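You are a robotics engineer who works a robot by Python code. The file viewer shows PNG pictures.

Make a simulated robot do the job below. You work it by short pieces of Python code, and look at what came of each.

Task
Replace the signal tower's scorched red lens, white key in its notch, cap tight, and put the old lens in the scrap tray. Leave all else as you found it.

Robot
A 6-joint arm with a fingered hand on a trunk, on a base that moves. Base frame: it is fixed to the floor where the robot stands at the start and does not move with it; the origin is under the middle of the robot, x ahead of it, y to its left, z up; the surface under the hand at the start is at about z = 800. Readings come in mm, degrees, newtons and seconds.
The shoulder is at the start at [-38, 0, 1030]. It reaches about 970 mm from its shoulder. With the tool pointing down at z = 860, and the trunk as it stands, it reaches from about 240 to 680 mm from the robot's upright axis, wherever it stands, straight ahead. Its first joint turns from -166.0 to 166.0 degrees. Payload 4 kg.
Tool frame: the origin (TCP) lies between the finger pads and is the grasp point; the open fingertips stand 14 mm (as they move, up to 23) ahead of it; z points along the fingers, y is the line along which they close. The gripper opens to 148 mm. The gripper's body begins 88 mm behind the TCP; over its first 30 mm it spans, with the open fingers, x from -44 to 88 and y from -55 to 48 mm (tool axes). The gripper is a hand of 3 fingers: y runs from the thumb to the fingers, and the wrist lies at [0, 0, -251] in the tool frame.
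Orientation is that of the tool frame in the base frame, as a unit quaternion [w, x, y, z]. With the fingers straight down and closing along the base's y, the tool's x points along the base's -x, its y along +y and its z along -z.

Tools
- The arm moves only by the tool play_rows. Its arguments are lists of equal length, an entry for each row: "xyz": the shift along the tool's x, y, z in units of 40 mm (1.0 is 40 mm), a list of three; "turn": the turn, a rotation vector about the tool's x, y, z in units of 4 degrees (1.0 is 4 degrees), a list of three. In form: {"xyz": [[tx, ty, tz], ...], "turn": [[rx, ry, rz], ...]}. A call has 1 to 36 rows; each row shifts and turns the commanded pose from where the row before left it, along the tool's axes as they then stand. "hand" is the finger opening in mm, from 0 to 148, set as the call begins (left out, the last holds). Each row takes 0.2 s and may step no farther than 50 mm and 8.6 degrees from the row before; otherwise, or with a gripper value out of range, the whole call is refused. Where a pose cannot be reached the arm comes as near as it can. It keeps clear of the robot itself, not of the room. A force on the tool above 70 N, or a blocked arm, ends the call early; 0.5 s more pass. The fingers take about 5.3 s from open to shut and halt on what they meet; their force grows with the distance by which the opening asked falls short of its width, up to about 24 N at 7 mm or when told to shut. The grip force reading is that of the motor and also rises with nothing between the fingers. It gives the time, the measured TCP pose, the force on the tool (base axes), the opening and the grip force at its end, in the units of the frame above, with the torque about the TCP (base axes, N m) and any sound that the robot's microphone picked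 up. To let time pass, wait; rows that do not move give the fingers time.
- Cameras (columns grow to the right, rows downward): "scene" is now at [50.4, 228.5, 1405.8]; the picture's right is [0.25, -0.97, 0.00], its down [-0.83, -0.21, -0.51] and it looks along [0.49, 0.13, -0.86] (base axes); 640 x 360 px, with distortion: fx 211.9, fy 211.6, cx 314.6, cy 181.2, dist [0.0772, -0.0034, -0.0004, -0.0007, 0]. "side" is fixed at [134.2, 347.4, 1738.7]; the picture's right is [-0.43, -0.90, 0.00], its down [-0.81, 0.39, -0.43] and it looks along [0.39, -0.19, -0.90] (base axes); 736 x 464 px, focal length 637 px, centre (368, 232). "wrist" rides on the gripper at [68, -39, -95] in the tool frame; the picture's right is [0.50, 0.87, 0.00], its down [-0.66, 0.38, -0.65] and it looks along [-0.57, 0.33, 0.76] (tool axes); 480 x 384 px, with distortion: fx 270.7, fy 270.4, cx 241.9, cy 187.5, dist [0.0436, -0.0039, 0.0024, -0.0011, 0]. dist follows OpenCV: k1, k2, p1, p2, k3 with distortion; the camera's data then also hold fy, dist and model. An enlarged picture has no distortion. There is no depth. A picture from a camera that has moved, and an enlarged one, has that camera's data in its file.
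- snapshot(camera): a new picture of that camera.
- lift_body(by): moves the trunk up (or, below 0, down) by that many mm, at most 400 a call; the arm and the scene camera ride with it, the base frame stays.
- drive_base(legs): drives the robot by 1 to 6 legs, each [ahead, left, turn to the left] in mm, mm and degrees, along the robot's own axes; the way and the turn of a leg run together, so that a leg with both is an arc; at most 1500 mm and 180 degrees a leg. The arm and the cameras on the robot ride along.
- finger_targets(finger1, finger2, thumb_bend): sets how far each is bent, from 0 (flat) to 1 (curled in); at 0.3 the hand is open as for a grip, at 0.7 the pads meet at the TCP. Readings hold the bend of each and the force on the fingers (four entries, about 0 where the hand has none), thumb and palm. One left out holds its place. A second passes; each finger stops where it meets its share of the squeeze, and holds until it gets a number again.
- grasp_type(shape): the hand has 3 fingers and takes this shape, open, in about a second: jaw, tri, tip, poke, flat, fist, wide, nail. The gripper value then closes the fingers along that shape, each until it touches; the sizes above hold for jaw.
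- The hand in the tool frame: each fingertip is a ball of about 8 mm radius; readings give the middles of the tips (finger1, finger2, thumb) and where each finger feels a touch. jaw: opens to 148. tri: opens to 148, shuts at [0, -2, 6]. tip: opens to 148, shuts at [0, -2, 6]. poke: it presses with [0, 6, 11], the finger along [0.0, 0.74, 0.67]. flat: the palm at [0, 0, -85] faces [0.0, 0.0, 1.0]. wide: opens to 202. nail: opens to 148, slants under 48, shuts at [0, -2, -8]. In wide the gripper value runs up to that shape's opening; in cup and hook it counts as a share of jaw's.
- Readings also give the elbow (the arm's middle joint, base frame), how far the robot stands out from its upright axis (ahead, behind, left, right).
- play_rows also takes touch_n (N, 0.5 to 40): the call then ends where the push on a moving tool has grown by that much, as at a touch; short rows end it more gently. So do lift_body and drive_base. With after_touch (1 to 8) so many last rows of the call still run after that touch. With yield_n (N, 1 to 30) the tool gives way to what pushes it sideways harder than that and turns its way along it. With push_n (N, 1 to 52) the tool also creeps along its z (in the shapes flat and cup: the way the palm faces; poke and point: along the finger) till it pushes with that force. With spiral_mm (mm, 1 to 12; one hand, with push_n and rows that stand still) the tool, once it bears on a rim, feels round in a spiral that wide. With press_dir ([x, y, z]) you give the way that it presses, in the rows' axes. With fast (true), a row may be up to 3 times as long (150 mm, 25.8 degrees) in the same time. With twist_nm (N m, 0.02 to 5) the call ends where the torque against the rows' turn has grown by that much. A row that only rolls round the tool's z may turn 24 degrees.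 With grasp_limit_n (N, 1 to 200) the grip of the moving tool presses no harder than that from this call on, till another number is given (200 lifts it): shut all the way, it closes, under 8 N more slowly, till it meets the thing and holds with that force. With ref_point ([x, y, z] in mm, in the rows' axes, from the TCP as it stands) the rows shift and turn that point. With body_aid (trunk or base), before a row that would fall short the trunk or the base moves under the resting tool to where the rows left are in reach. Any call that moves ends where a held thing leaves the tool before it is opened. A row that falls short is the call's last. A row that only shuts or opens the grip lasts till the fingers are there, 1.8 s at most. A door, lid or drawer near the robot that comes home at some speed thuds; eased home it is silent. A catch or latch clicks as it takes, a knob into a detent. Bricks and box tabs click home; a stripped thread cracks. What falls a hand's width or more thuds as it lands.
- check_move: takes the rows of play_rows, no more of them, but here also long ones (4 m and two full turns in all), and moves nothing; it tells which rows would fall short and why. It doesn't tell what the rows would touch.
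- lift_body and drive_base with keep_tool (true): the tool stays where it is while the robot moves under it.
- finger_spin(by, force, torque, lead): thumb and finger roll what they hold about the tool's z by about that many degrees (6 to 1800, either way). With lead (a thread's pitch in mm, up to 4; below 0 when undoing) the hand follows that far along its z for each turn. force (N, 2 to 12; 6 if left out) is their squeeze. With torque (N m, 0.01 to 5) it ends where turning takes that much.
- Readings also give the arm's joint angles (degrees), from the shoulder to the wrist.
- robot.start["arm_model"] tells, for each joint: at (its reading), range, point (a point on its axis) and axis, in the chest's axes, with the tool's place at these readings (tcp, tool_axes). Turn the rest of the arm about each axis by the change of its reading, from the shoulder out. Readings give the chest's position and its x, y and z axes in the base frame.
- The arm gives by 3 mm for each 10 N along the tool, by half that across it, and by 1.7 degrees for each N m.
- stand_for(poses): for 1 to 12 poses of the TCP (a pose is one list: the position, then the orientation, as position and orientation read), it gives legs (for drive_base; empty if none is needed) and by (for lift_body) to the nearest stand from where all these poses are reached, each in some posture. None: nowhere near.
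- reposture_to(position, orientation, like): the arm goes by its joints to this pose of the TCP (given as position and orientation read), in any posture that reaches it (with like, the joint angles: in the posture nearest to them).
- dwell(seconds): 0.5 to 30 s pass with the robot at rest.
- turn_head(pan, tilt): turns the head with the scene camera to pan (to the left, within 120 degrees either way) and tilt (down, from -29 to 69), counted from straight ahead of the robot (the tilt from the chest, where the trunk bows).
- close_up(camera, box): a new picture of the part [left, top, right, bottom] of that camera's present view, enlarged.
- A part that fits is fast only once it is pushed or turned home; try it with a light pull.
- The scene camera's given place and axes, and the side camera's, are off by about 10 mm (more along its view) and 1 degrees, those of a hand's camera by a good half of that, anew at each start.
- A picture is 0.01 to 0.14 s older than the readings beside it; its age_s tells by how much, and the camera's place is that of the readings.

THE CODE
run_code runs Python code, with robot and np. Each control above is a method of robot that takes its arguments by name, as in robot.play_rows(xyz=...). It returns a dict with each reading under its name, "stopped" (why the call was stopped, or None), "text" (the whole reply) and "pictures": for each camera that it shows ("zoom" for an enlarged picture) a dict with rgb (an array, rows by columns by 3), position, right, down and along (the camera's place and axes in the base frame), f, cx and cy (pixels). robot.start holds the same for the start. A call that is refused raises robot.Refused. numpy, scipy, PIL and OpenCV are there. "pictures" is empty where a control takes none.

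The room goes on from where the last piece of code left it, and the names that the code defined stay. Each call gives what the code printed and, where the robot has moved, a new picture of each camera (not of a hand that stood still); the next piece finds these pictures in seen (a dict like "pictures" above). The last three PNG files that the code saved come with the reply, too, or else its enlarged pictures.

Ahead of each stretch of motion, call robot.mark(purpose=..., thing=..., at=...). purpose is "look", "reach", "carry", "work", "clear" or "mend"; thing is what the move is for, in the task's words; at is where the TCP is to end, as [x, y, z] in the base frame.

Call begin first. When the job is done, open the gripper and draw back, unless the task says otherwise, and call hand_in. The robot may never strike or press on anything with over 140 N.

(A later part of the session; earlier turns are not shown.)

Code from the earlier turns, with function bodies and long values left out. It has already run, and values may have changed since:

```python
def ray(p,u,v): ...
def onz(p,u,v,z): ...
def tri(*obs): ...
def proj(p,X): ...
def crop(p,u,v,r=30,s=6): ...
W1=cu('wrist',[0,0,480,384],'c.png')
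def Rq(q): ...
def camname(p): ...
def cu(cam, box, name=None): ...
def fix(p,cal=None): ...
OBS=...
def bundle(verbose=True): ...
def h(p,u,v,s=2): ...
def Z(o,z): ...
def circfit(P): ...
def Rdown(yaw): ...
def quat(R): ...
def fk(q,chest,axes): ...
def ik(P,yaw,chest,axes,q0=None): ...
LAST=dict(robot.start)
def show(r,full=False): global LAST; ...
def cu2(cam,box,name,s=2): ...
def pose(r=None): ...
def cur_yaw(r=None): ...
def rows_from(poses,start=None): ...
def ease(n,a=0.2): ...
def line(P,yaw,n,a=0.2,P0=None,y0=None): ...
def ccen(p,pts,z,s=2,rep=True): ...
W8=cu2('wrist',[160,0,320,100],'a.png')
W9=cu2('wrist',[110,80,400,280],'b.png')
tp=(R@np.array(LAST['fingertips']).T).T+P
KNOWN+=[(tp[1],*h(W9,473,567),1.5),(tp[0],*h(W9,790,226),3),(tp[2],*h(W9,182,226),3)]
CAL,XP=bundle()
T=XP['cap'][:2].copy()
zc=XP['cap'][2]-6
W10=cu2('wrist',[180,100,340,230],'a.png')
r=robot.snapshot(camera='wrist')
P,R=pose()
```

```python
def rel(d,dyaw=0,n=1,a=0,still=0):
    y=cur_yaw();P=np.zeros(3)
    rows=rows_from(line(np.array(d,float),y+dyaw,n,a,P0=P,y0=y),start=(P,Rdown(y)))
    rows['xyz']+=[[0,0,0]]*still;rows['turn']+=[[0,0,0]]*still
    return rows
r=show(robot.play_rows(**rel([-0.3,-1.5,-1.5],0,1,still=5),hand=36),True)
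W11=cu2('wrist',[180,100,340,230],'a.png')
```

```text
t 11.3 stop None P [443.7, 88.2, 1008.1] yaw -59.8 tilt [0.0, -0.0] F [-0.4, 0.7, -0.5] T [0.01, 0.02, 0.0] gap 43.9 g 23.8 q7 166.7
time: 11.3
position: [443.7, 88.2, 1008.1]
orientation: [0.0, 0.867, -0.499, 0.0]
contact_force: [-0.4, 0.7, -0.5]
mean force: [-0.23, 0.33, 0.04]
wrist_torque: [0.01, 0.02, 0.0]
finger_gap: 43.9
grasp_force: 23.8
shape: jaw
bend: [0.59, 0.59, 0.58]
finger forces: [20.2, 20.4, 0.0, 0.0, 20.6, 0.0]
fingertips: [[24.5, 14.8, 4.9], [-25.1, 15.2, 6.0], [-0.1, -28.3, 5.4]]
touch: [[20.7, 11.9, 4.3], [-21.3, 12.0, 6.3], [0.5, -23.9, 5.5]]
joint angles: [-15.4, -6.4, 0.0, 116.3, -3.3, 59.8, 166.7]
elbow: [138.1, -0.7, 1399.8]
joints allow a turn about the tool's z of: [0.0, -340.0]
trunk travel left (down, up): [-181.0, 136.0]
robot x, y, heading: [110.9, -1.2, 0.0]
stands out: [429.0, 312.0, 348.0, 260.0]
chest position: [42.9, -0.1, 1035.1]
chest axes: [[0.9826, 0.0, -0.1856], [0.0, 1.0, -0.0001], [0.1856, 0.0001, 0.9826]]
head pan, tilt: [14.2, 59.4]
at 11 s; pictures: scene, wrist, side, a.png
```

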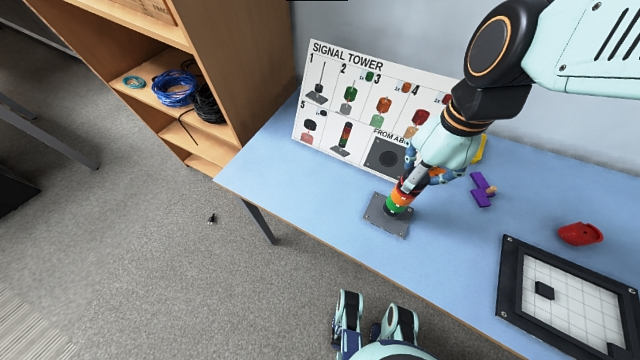

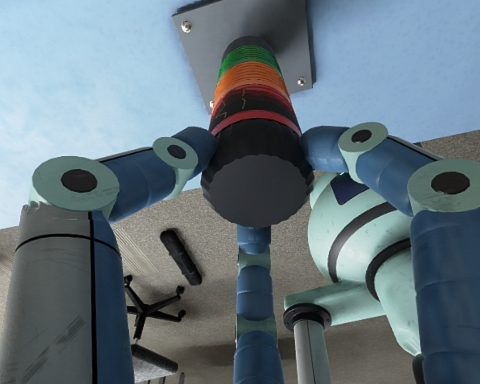

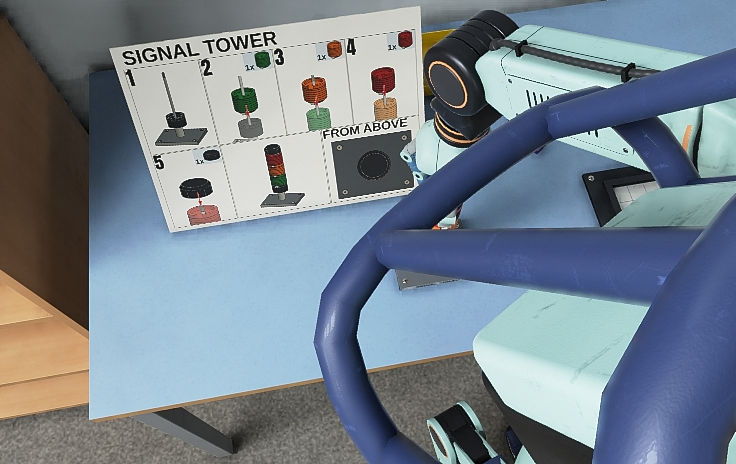

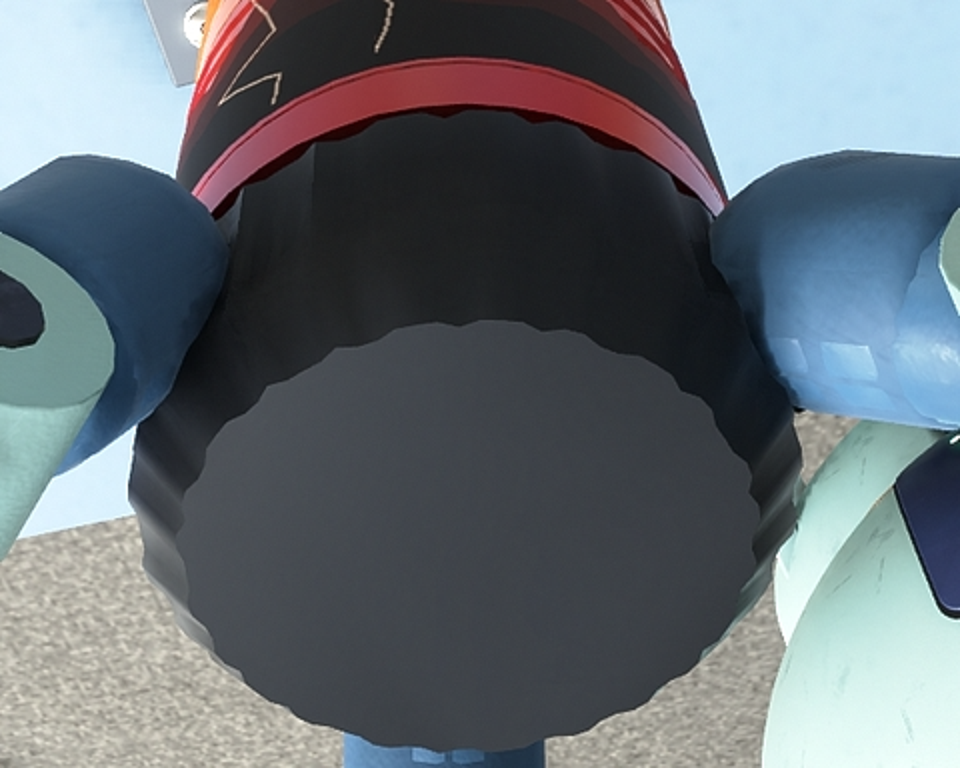

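```python
def roll(deg,n,a=0.2,still=0):
    s=np.diff(np.r_[0,ease(n,a)])*deg   # deg: ccw from above
    return dict(xyz=[[0,0,0]]*(n+still),turn=[[0,0,float(-d/4)] for d in s]+[[0,0,0]]*still)
robot.mark(purpose='work',thing="signal tower's cap",at=[444,89,1012])
r=show(robot.play_rows(**roll(120,10,0.3,still=2),twist_nm=1.5),True)
W12=cu2('wrist',[180,100,340,230],'a.png')
C12=cu2('scene',[370,145,460,225],'b.png')
```

```text
t 13.8 stop None P [443.2, 88.1, 1008.3] yaw 59.9 tilt [0.1, 0.06] F [-0.2, -0.8, 0.3] T [0.01, -0.01, -0.03] gap 43.9 g 23.7 q7 46.9
time: 13.8
position: [443.2, 88.1, 1008.3]
orientation: [0.0, 0.866, 0.499, 0.001]
contact_force: [-0.2, -0.8, 0.3]
mean force: [-0.31, -0.37, 0.03]
wrist_torque: [0.01, -0.01, -0.03]
finger_gap: 43.9
grasp_force: 23.7
shape: jaw
bend: [0.59, 0.59, 0.58]
finger forces: [22.0, 20.4, 0.0, 0.0, 21.8, 0.0]
fingertips: [[24.5, 13.9, 5.1], [-25.1, 15.8, 5.2], [-0.1, -28.3, 5.4]]
touch: [[21.0, 12.1, 4.9], [-21.6, 11.8, 5.1], [-0.2, -24.1, 4.7]]
joint angles: [-15.4, -6.5, 0.0, 116.4, -3.3, 59.7, 46.9]
elbow: [136.7, -0.8, 1398.4]
joints allow a turn about the tool's z of: [120.0, -220.0]
trunk travel left (down, up): [-181.0, 136.0]
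robot x, y, heading: [110.9, -1.2, 0.0]
stands out: [396.0, 312.0, 348.0, 260.0]
chest position: [42.9, -0.2, 1035.1]
chest axes: [[0.9826, 0.0, -0.1855], [0.0, 1.0, 0.0], [0.1855, 0.0, 0.9826]]
head pan, tilt: [14.2, 59.4]
at 14 s; pictures: scene, wrist, side, a.png, b.png
```

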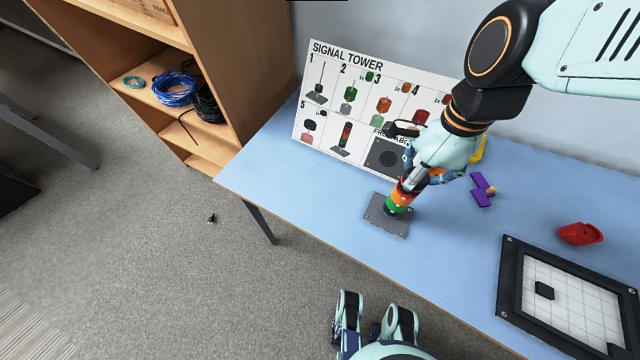

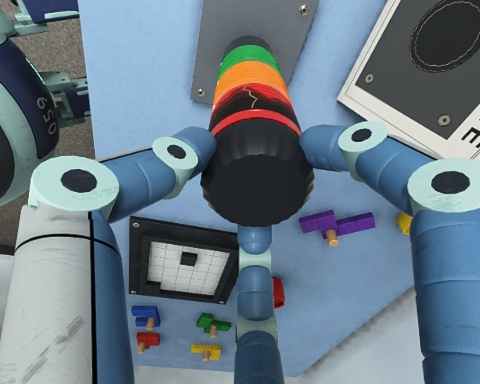

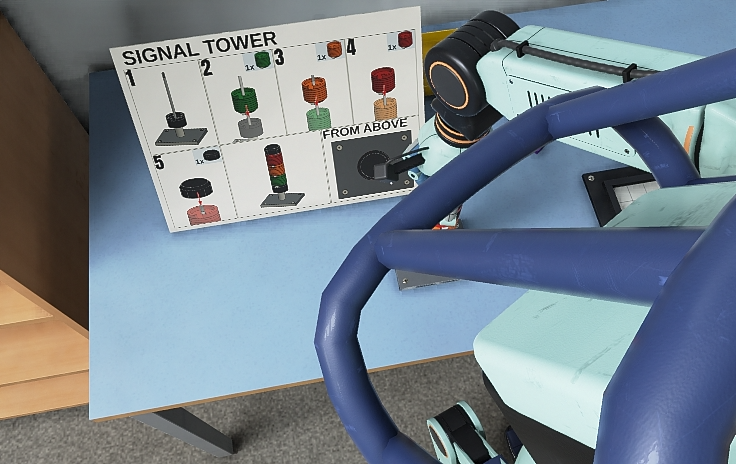

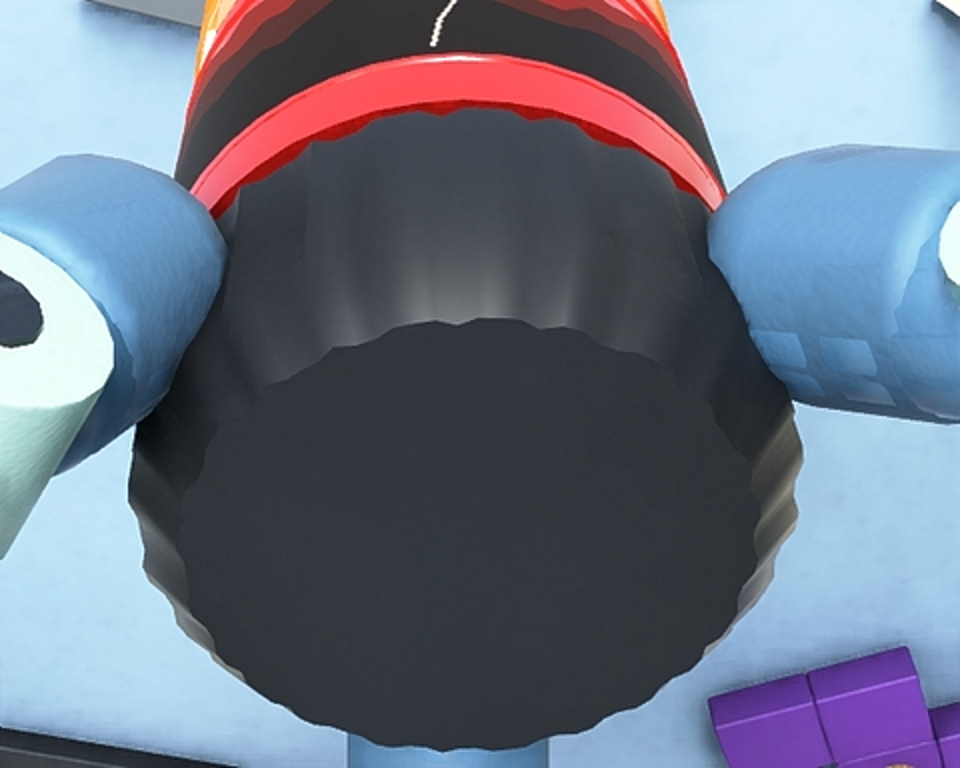

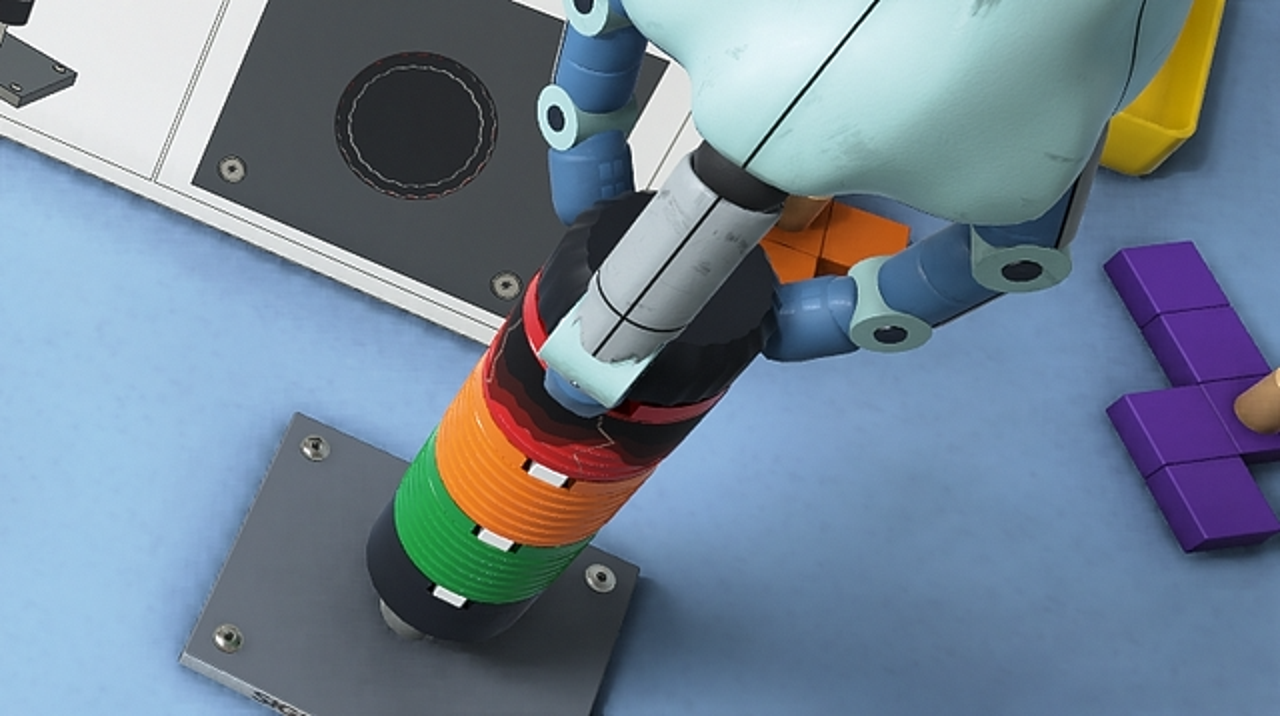

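```python
r=show(robot.play_rows(**roll(210,12,0.2,still=2),twist_nm=1.5));print(r.get('mean force'))
W13=cu2('wrist',[180,100,340,230],'a.png')
r=show(robot.play_rows(**rel([0,0,4],0,4,still=2),touch_n=4));print(r.get('mean force'))
W14=cu2('wrist',[180,100,340,230],'b.png')
C13=cu2('scene',[370,145,460,225],'c.png')
```

```text
t 16.7 stop None P [444.4, 88.8, 1008.8] yaw -89.8 tilt [-0.08, -0.08] F [-1.0, -0.4, 0.2] T [0.0, -0.06, 0.0] gap 44.3 g 24.1 q7 -163.2
   tips [[24.4, 15.3, 4.9], [-25.6, 14.4, 4.5], [-0.1, -28.3, 5.4]] ff [21.6, 21.8, 0.0, 0.0, 21.4, 0.1] []
[-0.11, 0.23, 0.61]
t 17.9 stop stopped in row 3: the force on the tool changed by as much as was asked; the commanded pose now lies on the row's line, as far along as the tool got P [444.4, 88.8, 1008.9] yaw -89.8 tilt [0.0, -0.16] F [-0.7, -0.1, 0.3] T [0.0, -0.05, -0.06] gap 44.0 g 24.1 q7 -163.1
   tips [[24.4, 15.3, 4.9], [-25.6, 14.4, 4.5], [-0.1, -28.3, 5.4]] ff [21.8, 21.7, 0.1, 0.0, 21.3, 0.0] []
None
at 18 s; pictures: scene, wrist, side, a.png, b.png, c.png
```

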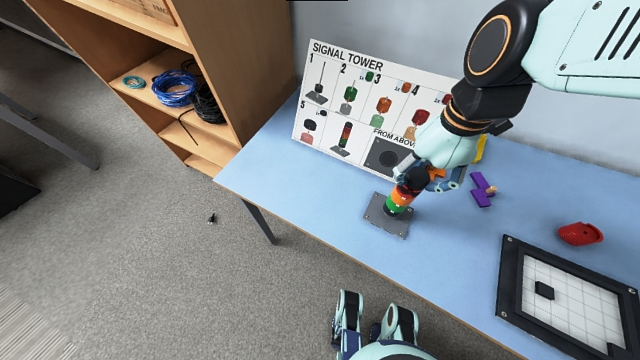

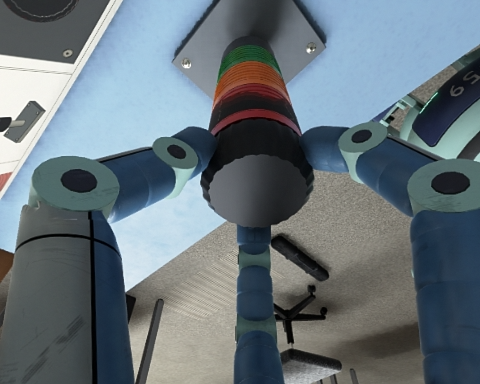

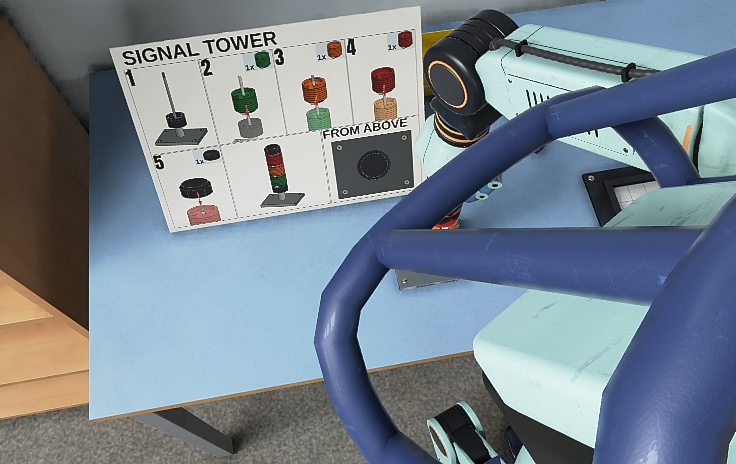

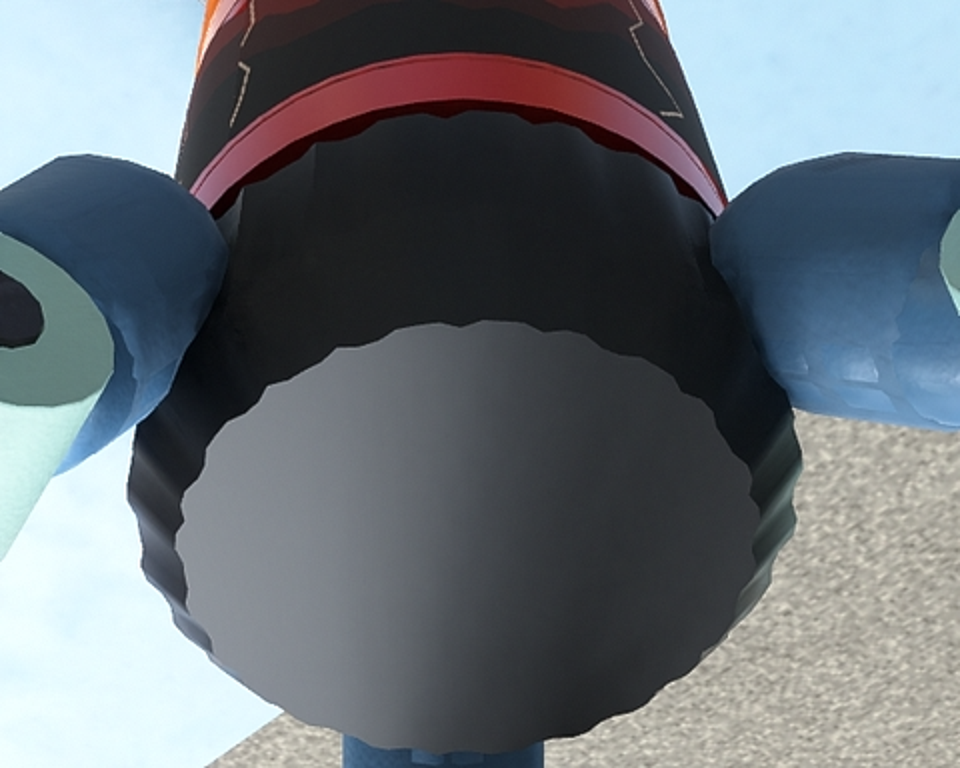

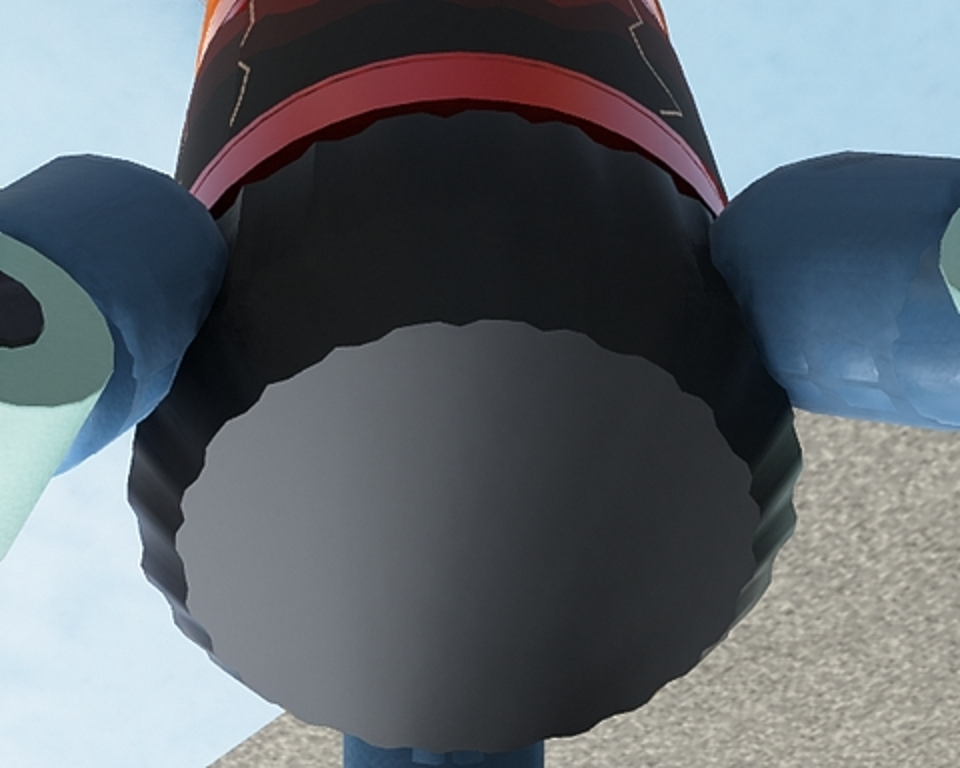

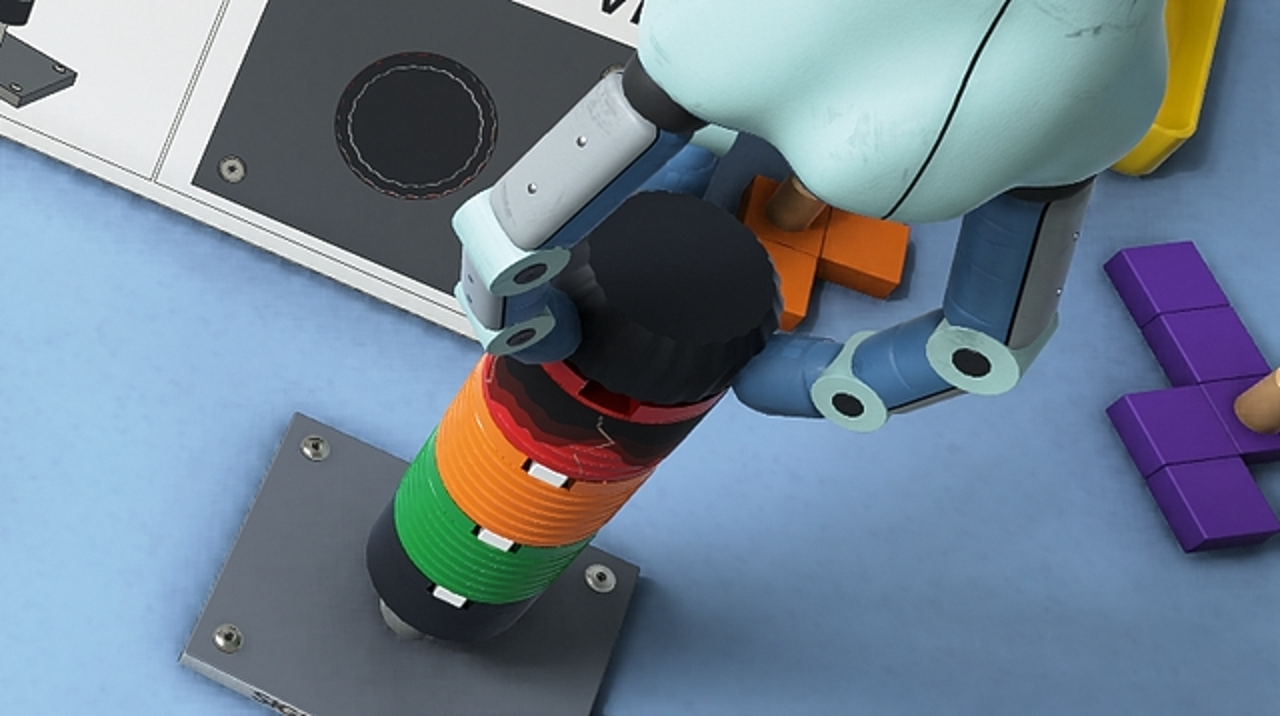

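```python
def still(n): return dict(xyz=[[0,0,0]]*n,turn=[[0,0,0]]*n)
def stroke_undo():
    show(robot.play_rows(**still(1),hand=57))
    assert LAST['finger_gap']>53
    show(robot.play_rows(**roll(-330,17,0.15)))
    show(robot.play_rows(**still(1),hand=36))
    assert LAST['grasp_force']>10
    r=show(robot.play_rows(**roll(330,17,0.15),twist_nm=1.5))
    assert r['stopped'] is None
    r=show(robot.play_rows(**rel([0,0,4],0,4,still=2),touch_n=4));print(r.get('mean force'))
    return r['stopped'] is None
free=stroke_undo();print(free)
W14=cu2('wrist',[180,100,340,230],'b.png')
C13=cu2('scene',[370,145,460,225],'c.png')
```

```text
t 18.8 stop None P [443.7, 89.1, 1010.1] yaw -89.8 tilt [0.0, -0.16] F [0.4, 0.1, -0.1] T [0.02, -0.02, -0.01] gap 58.5 g 0.0 q7 -163.2
   tips [[32.3, 18.1, 6.0], [-31.1, 17.5, 6.1], [-0.1, -37.4, 5.4]] ff [0.0, 0.0, 0.0, 0.0, 0.0, 0.0] []
t 22.7 stop None P [443.9, 89.6, 1010.1] yaw -59.6 tilt [-0.16, -0.04] F [-0.8, -0.3, 0.0] T [-0.01, 0.02, 0.03] gap 58.5 g 0.0 q7 166.7
   tips [[32.3, 18.1, 6.0], [-31.6, 18.5, 5.7], [-0.1, -37.4, 5.4]] ff [0.1, 0.0, 0.0, 0.1, 0.1, 0.0] []
t 23.8 stop None P [443.8, 88.5, 1008.9] yaw -59.6 tilt [-0.16, -0.04] F [-0.3, 0.5, 0.9] T [-0.02, -0.01, 0.0] gap 47.1 g 23.8 q7 166.7
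   tips [[24.4, 14.3, 5.7], [-23.9, 13.7, 5.0], [-0.1, -30.3, 4.7]] ff [20.3, 20.3, 0.0, 0.0, 19.5, 0.0] []
t 27.6 stop None P [442.5, 89.0, 1009.8] yaw -89.5 tilt [-0.24, 0.08] F [0.5, 3.3, -0.1] T [0.01, 0.0, -0.05] gap 47.1 g 24.0 q7 -163.8
   tips [[24.4, 14.3, 5.7], [-23.9, 13.7, 5.0], [0.2, -29.0, 5.4]] ff [21.3, 21.9, 0.0, 0.0, 20.6, 0.1] []
t 28.8 stop stopped in row 4: the force on the tool changed by as much as was asked; the commanded pose now lies on the row's line, as far along as the tool got P [442.5, 89.1, 1009.9] yaw -89.8 tilt [-0.08, 0.08] F [-0.3, 1.3, 0.6] T [0.0, -0.02, -0.06] gap 47.1 g 23.9 q7 -163.5
   tips [[24.4, 14.3, 5.7], [-23.9, 13.7, 5.0], [0.2, -29.0, 5.4]] ff [22.0, 21.0, 0.1, 0.1, 20.7, 0.0] []
None
False
at 29 s; pictures: scene, wrist, side, b.png, c.png
```

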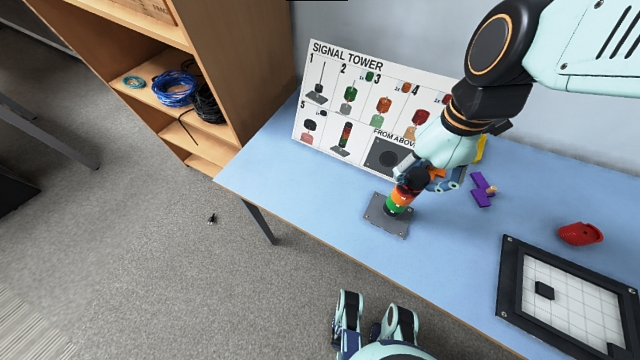

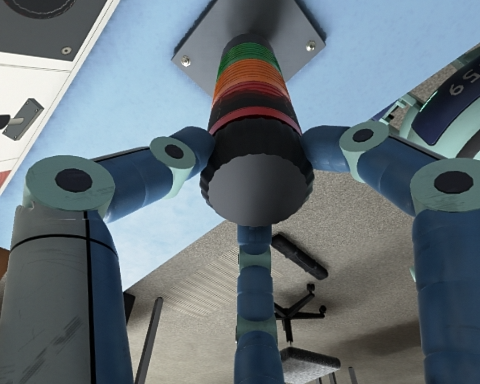

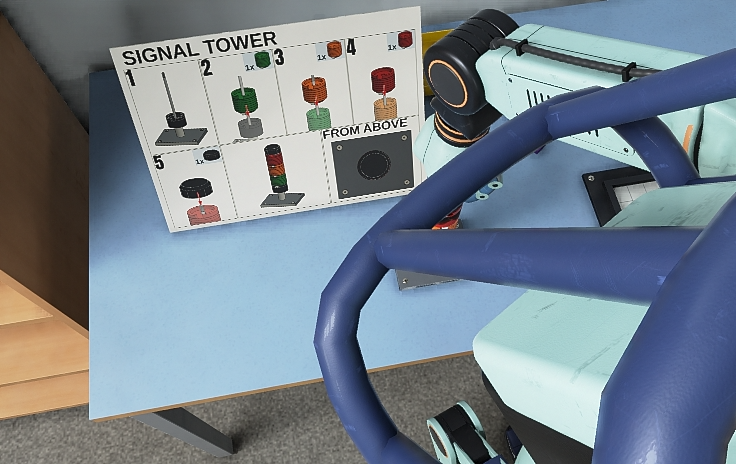

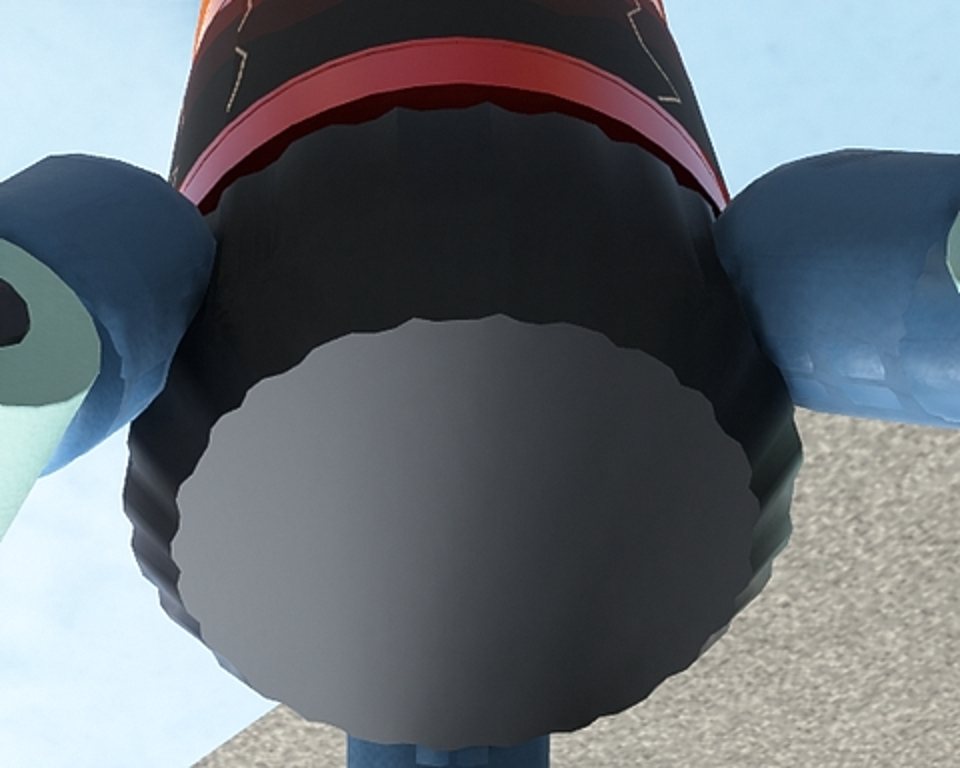

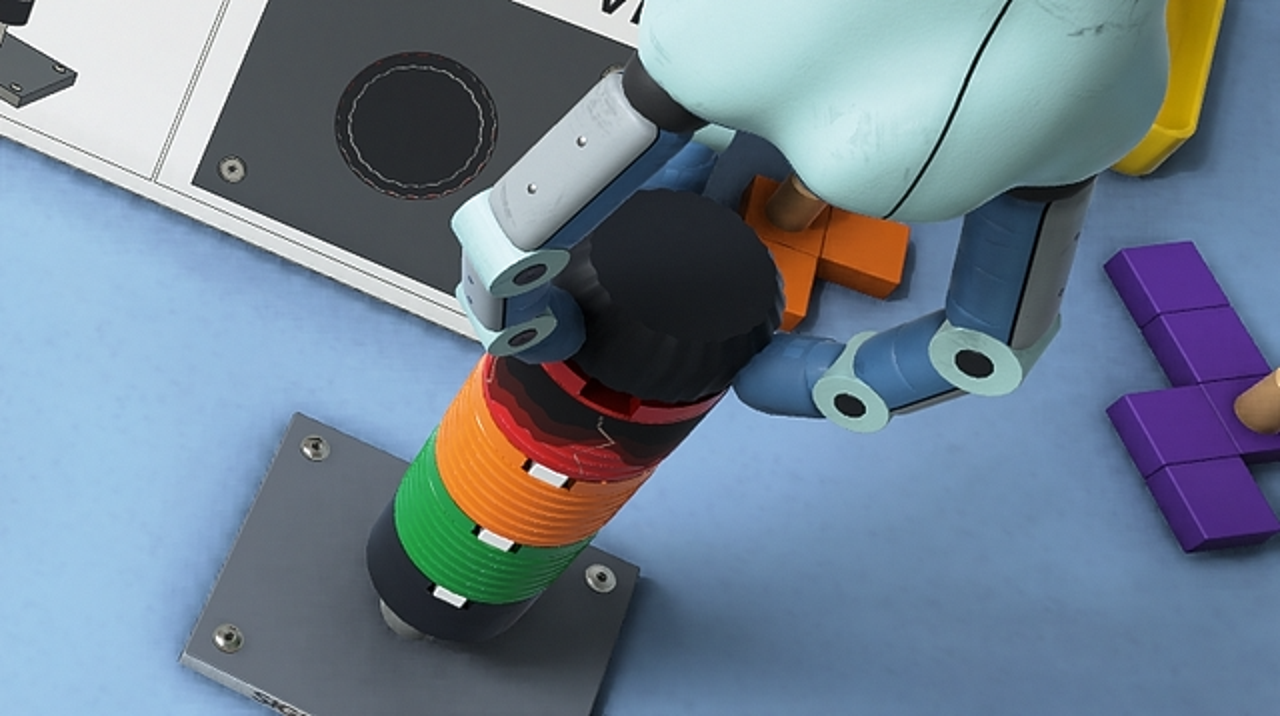

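```python
free=stroke_undo();print(free)
W14=cu2('wrist',[180,100,340,230],'b.png')
C13=cu2('scene',[370,145,460,225],'c.png')
```

```text
t 30.1 stop None P [442.4, 88.9, 1010.1] yaw -89.8 tilt [0.0, -0.0] F [0.8, -0.4, 0.9] T [0.03, 0.01, -0.02] gap 56.3 g 0.0 q7 -163.5
   tips [[31.1, 18.1, 5.2], [-31.4, 18.3, 6.5], [-0.6, -35.8, 5.4]] ff [0.0, 0.1, 0.0, 0.1, 0.0, 0.0] []
t 33.9 stop None P [442.4, 88.6, 1010.1] yaw -59.7 tilt [0.06, 0.1] F [1.1, 0.1, 0.5] T [0.0, -0.01, -0.02] gap 56.7 g 0.0 q7 166.5
   tips [[31.6, 18.1, 5.5], [-31.3, 18.0, 6.2], [-0.6, -35.8, 5.4]] ff [0.1, 0.0, 0.0, 0.0, 0.0, 0.0] []
t 35.2 stop None P [442.8, 88.8, 1009.7] yaw -59.6 tilt [-0.16, -0.04] F [0.5, 0.2, -1.0] T [-0.03, 0.01, 0.03] gap 42.4 g 22.0 q7 166.4
   tips [[25.0, 15.3, 6.3], [-24.9, 14.7, 5.8], [0.8, -29.1, 6.0]] ff [20.6, 19.6, 0.0, 0.0, 22.1, 0.0] []
t 39.0 stop None P [444.1, 88.0, 1011.2] yaw -89.8 tilt [-0.16, -0.0] F [0.2, -0.1, 0.2] T [-0.03, 0.04, -0.03] gap 42.6 g 22.6 q7 -163.4
   tips [[25.0, 15.3, 6.3], [-24.9, 14.7, 5.8], [0.8, -29.1, 6.0]] ff [22.3, 20.7, 0.0, 0.0, 22.6, 0.0] []
t 40.1 stop stopped in row 3: the force on the tool changed by as much as was asked; the commanded pose now lies on the row's line, as far along as the tool got P [444.0, 88.0, 1011.3] yaw -90.0 tilt [0.0, -0.0] F [0.5, -0.1, 0.7] T [0.02, -0.02, 0.01] gap 42.6 g 22.6 q7 -163.2
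   tips [[25.0, 15.3, 6.3], [-23.8, 15.3, 5.8], [0.8, -29.1, 6.0]] ff [22.1, 20.3, 0.0, 0.0, 22.5, 0.0] []
None
False
at 40 s; pictures: scene, wrist, side, b.png, c.png
```

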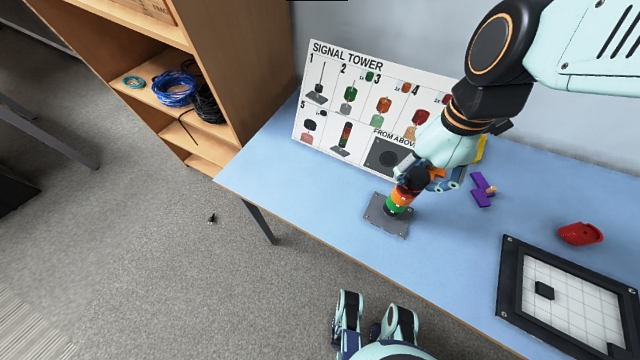

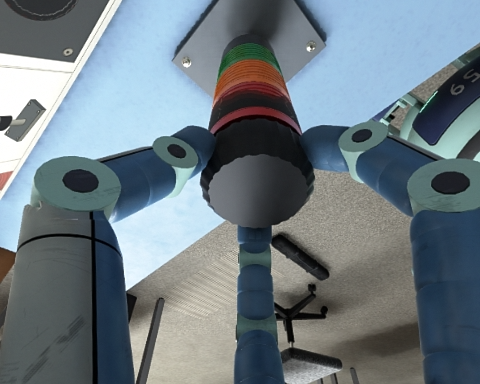

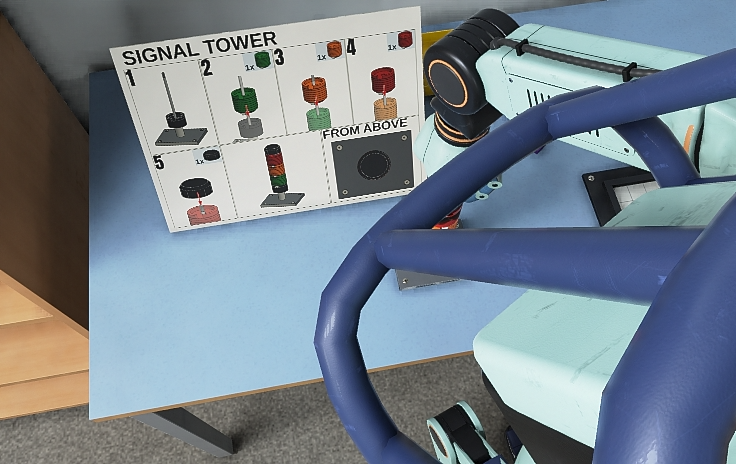

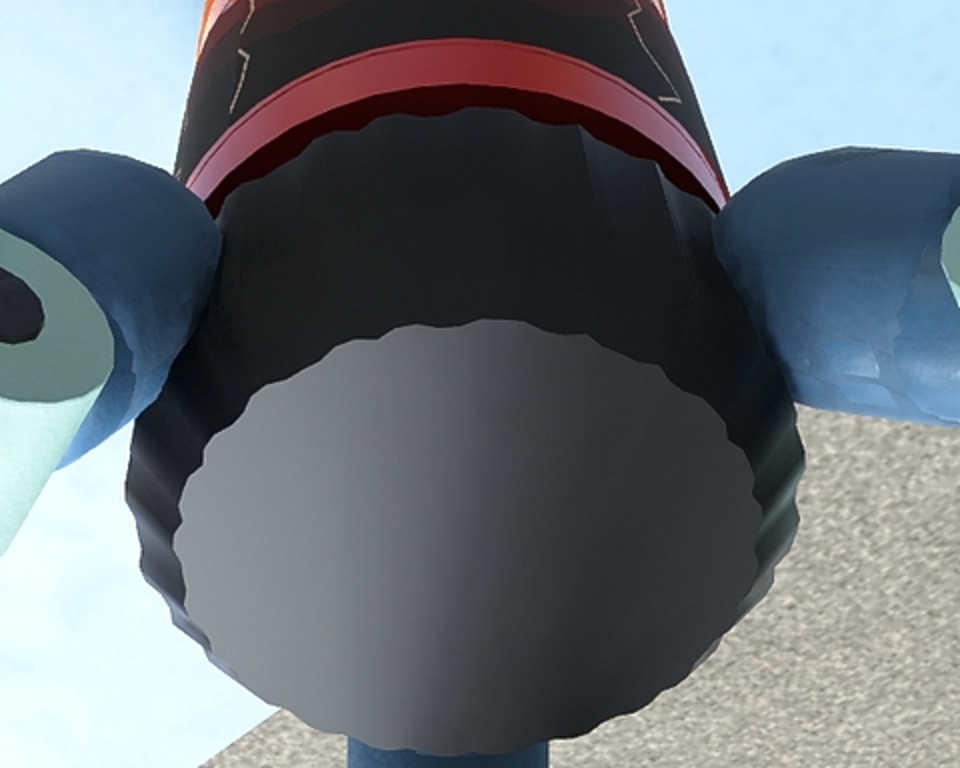

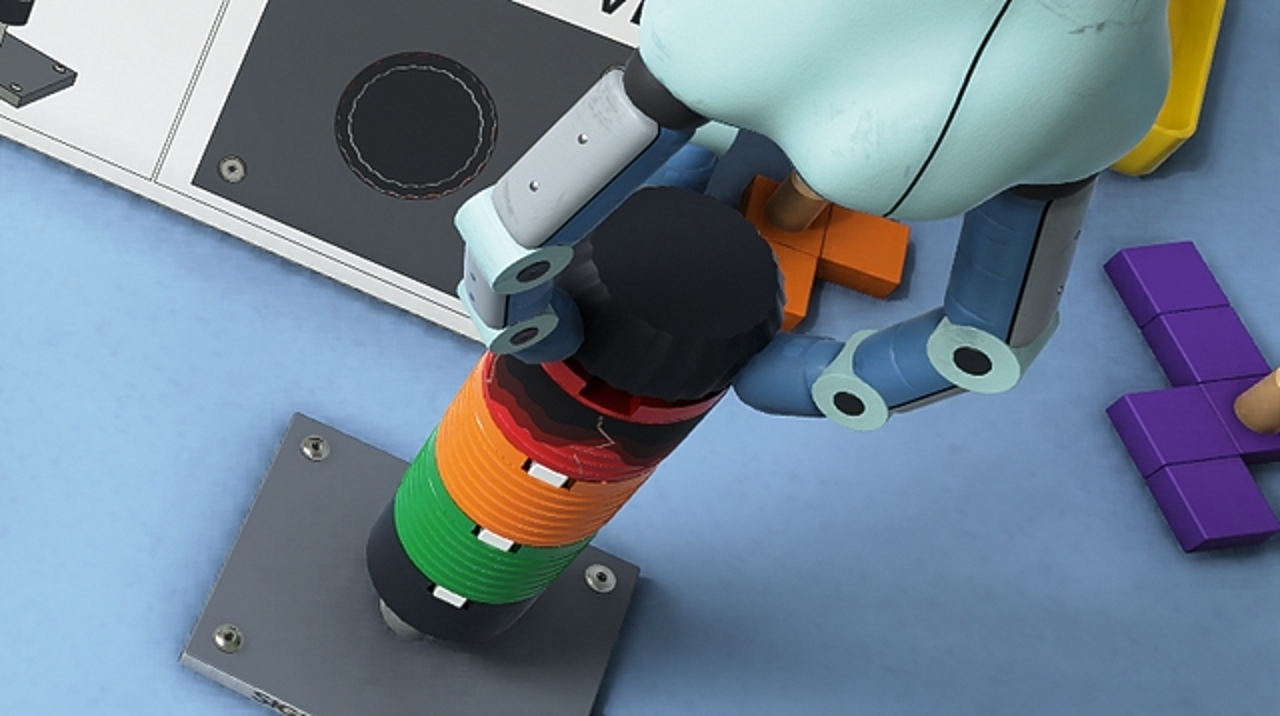

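```python
NS=3
for i in range(2):
    free=stroke_undo();NS+=1;print(NS,free)
    if free: break
W14=cu2('wrist',[180,100,340,230],'b.png')
C13=cu2('scene',[370,145,460,225],'c.png')
```

```text
t 41.1 stop None P [443.9, 88.0, 1011.6] yaw -89.8 tilt [-0.08, -0.08] F [0.0, -0.8, 0.8] T [-0.01, 0.0, 0.0] gap 56.5 g 0.1 q7 -163.3
   tips [[30.4, 18.6, 6.5], [-31.9, 19.0, 5.8], [0.1, -37.7, 6.3]] ff [0.0, 0.0, 0.1, 0.1, 0.1, 0.1] []
t 44.9 stop None P [443.8, 88.2, 1010.9] yaw -60.3 tilt [0.06, 0.1] F [0.1, 0.5, 0.6] T [0.01, 0.01, -0.01] gap 56.6 g 0.0 q7 166.8
   tips [[30.4, 18.6, 6.5], [-31.9, 19.0, 5.8], [0.1, -37.7, 6.3]] ff [0.0, 0.1, 0.1, 0.0, 0.0, 0.0] []
t 46.0 stop None P [443.8, 88.2, 1010.6] yaw -59.9 tilt [0.06, 0.1] F [-0.4, -0.3, -0.6] T [-0.02, -0.03, 0.01] gap 47.1 g 23.7 q7 166.7
   tips [[25.3, 14.9, 5.3], [-24.3, 14.4, 4.5], [0.0, -30.6, 5.5]] ff [19.4, 19.5, 0.0, 0.1, 19.4, 0.1] []
t 49.9 stop None P [444.1, 88.4, 1010.8] yaw -89.8 tilt [0.0, -0.16] F [0.4, 0.2, -0.4] T [-0.03, 0.02, -0.01] gap 47.1 g 24.3 q7 -163.3
   tips [[25.3, 14.9, 5.3], [-24.0, 15.3, 5.0], [0.1, -28.6, 4.4]] ff [20.2, 20.4, 0.0, 0.1, 20.4, 0.0] []
t 51.2 stop None P [444.6, 88.1, 1015.1] yaw -90.0 tilt [0.0, -0.16] F [0.8, -0.4, -0.1] T [-0.03, 0.01, -0.04] gap 47.1 g 24.2 q7 -163.3
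   tips [[25.3, 14.9, 5.3], [-24.0, 15.3, 5.0], [0.1, -28.6, 4.4]] ff [20.3, 20.4, 0.0, 0.0, 20.3, 0.1] []
[0.11, -0.13, -0.79]
4 True
at 51 s; pictures: scene, wrist, side, b.png, c.png
```

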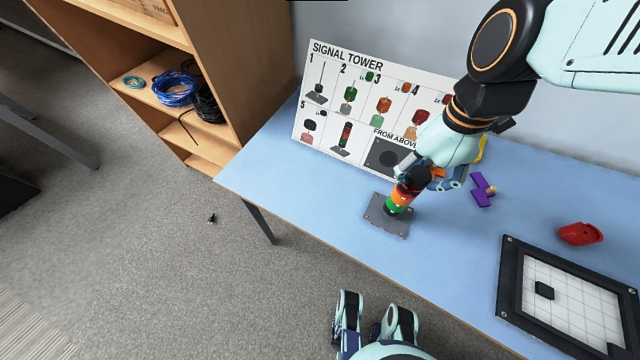

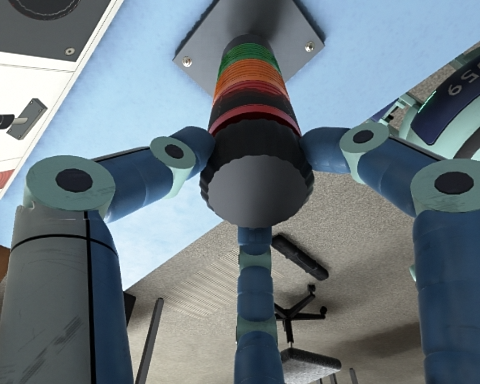

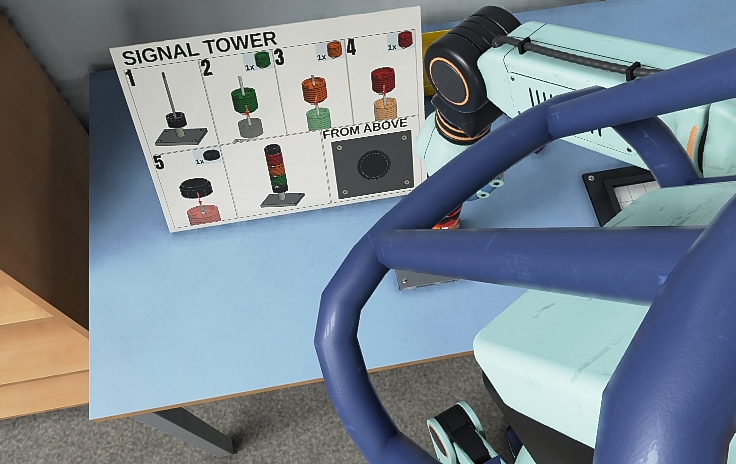

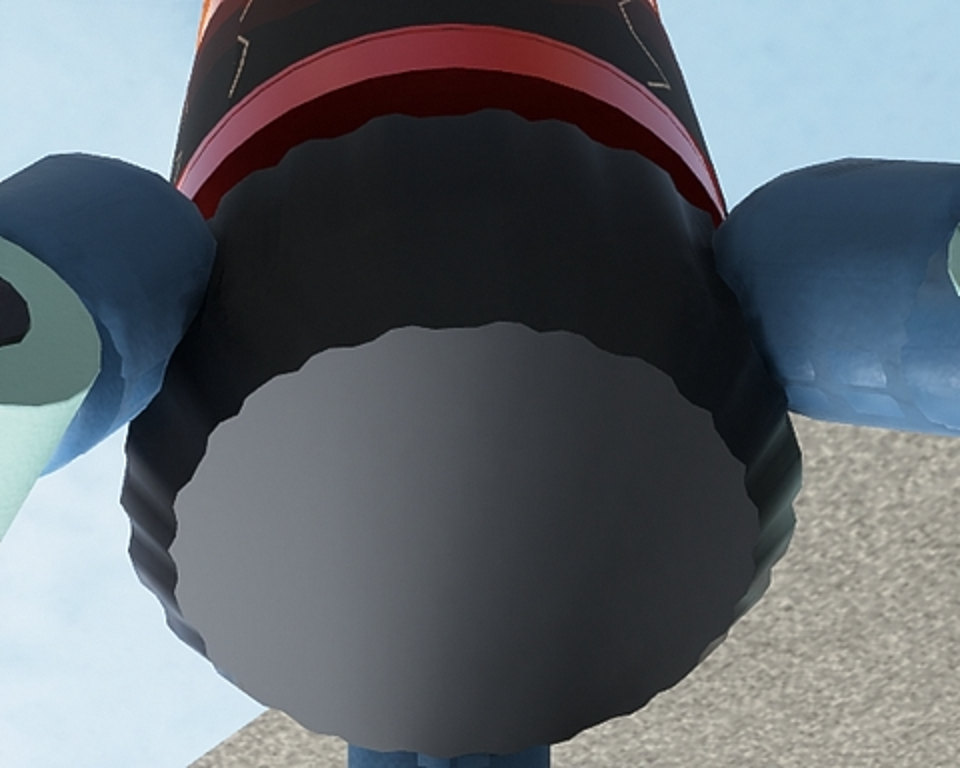

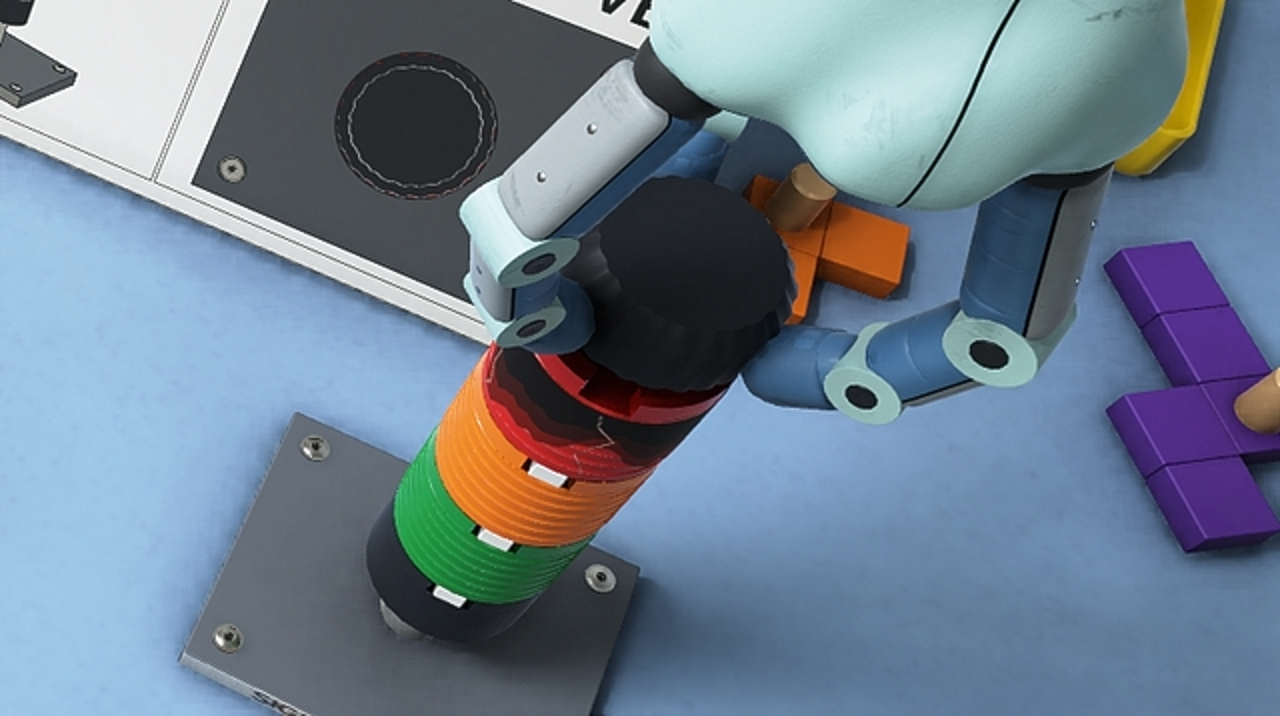

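```python
WcapFree=W14;CcapFree=C13
CMD=[np.array([443.7,88.5,1015.2]),270.0]
def curve(wps,rad=40):
    wps=[np.array(w,float) for w in wps];pts=[wps[0]]
    rads=rad if hasattr(rad,'__len__') else [rad]*len(wps)
    for i in range(1,len(wps)-1):
        a,b,c=wps[i-1:i+2];la,lc=np.linalg.norm(a-b),np.linalg.norm(c-b)
        ra=min(rads[i-1],la*(1 if i==1 else .5));rc=min(rads[i-1],lc*(1 if i==len(wps)-2 else .5))
        p0=b+(a-b)*ra/la;p2=b+(c-b)*rc/lc
        for t in np.linspace(0,1,20): pts.append((1-t)**2*p0+2*t*(1-t)*b+t*t*p2)
    pts.append(wps[-1]);pts=np.array(pts)
    s=np.r_[0,np.cumsum(np.linalg.norm(np.diff(pts,axis=0),axis=1))]
    return pts,s
def plan(wps,yaw,n,rad=40,a=0.3,yw=(0,1),ya=0.15):
    pts,s=curve([CMD[0]]+list(wps),rad)
    e=ease(n,a)*s[-1]
    P=np.c_[[np.interp(e,s,pts[:,k]) for k in range(3)]].T
    i0,i1=int(round(yw[0]*n)),int(round(yw[1]*n))
    ye=np.r_[np.zeros(i0),ease(i1-i0,ya),np.ones(n-i1)]
    Y=CMD[1]+(yaw-CMD[1])*ye
    rows=rows_from([(p,Rdown(y)) for p,y in zip(P,Y)],start=(CMD[0],Rdown(CMD[1])))
    return rows,P,Y
def go(wps,yaw,n,rad=40,a=0.3,yw=(0,1),ya=0.15,nstill=0,dry=False,**kw):
    rows,P,Y=plan(wps,yaw,n,rad,a,yw,ya)
    if dry:
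        for p,y in zip(P,Y): print(p,round(y,1),ik(p,y,LAST['chest position'],LAST['chest axes']))
        print('max',np.linalg.norm(rows['xyz'],axis=1).max()*40,np.linalg.norm(rows['turn'],axis=1).max()*4);return
    t=robot.check_move(**rows)['text']
    assert 'every row is in reach' in t,t
    rows['xyz']+=[[0,0,0]]*nstill;rows['turn']+=[[0,0,0]]*nstill
    r=show(robot.play_rows(**rows,**kw))
    if r['stopped'] is None: CMD[0],CMD[1]=P[-1].copy(),float(Y[-1])
    else:
        pts,s=curve([CMD[0]]+list(wps),rad);ss=np.linspace(0,s[-1],2000)
        Q=np.c_[[np.interp(ss,s,pts[:,k]) for k in range(3)]].T
        CMD[0]=Q[np.argmin(np.linalg.norm(Q-r['position'],axis=1))]
        if abs(yaw-CMD[1])>0.01: CMD[1]=float(cur_yaw())
    print('   CMD',CMD,r.get('mean force'))
    return r
robot.mark(purpose='carry',thing="signal tower's cap",at=[440,-85,814])
go([[443.7,88.5,1055],[440,-85,1055],[440,-85,828]],230,22,rad=[22,70],a=0.35,yw=(0.15,0.5))
assert LAST['stopped'] is None
go([[440,-85,806]],230,11,a=0,touch_n=3)
W15=cu2('wrist',[180,100,340,230],'a.png')
C14=cu2('scene',[380,160,450,215],'b.png')
```

```text
t 55.9 stop None P [439.8, -84.8, 827.7] yaw -129.7 tilt [0.2, -0.16] F [0.4, -0.3, -0.1] T [0.02, -0.05, -0.01] gap 47.0 g 24.7 q7 -158.0
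   tips [[24.8, 14.6, 3.6], [-24.7, 13.6, 5.0], [0.1, -28.6, 4.4]] ff [20.1, 22.7, 0.0, 0.1, 19.7, 0.0] []
   CMD [array([440., -85., 828.]), 230.0] None
t 57.7 stop stopped in row 6: the force on the tool changed by as much as was asked; the commanded pose now lies on the row's line, as far along as the tool got P [440.6, -85.3, 821.1] yaw -129.7 tilt [0.26, -0.01] F [0.0, -0.2, 0.9] T [0.03, -0.01, -0.01] gap 47.0 g 24.3 q7 -158.3
   tips [[24.3, 14.9, 4.2], [-24.7, 13.6, 5.0], [0.1, -28.6, 4.4]] ff [20.4, 22.8, 0.1, 0.0, 20.0, 0.0] []
   CMD [array([440. , -85. , 821.1]), 230.0] None
at 58 s; pictures: scene, wrist, side, a.png, b.png
```

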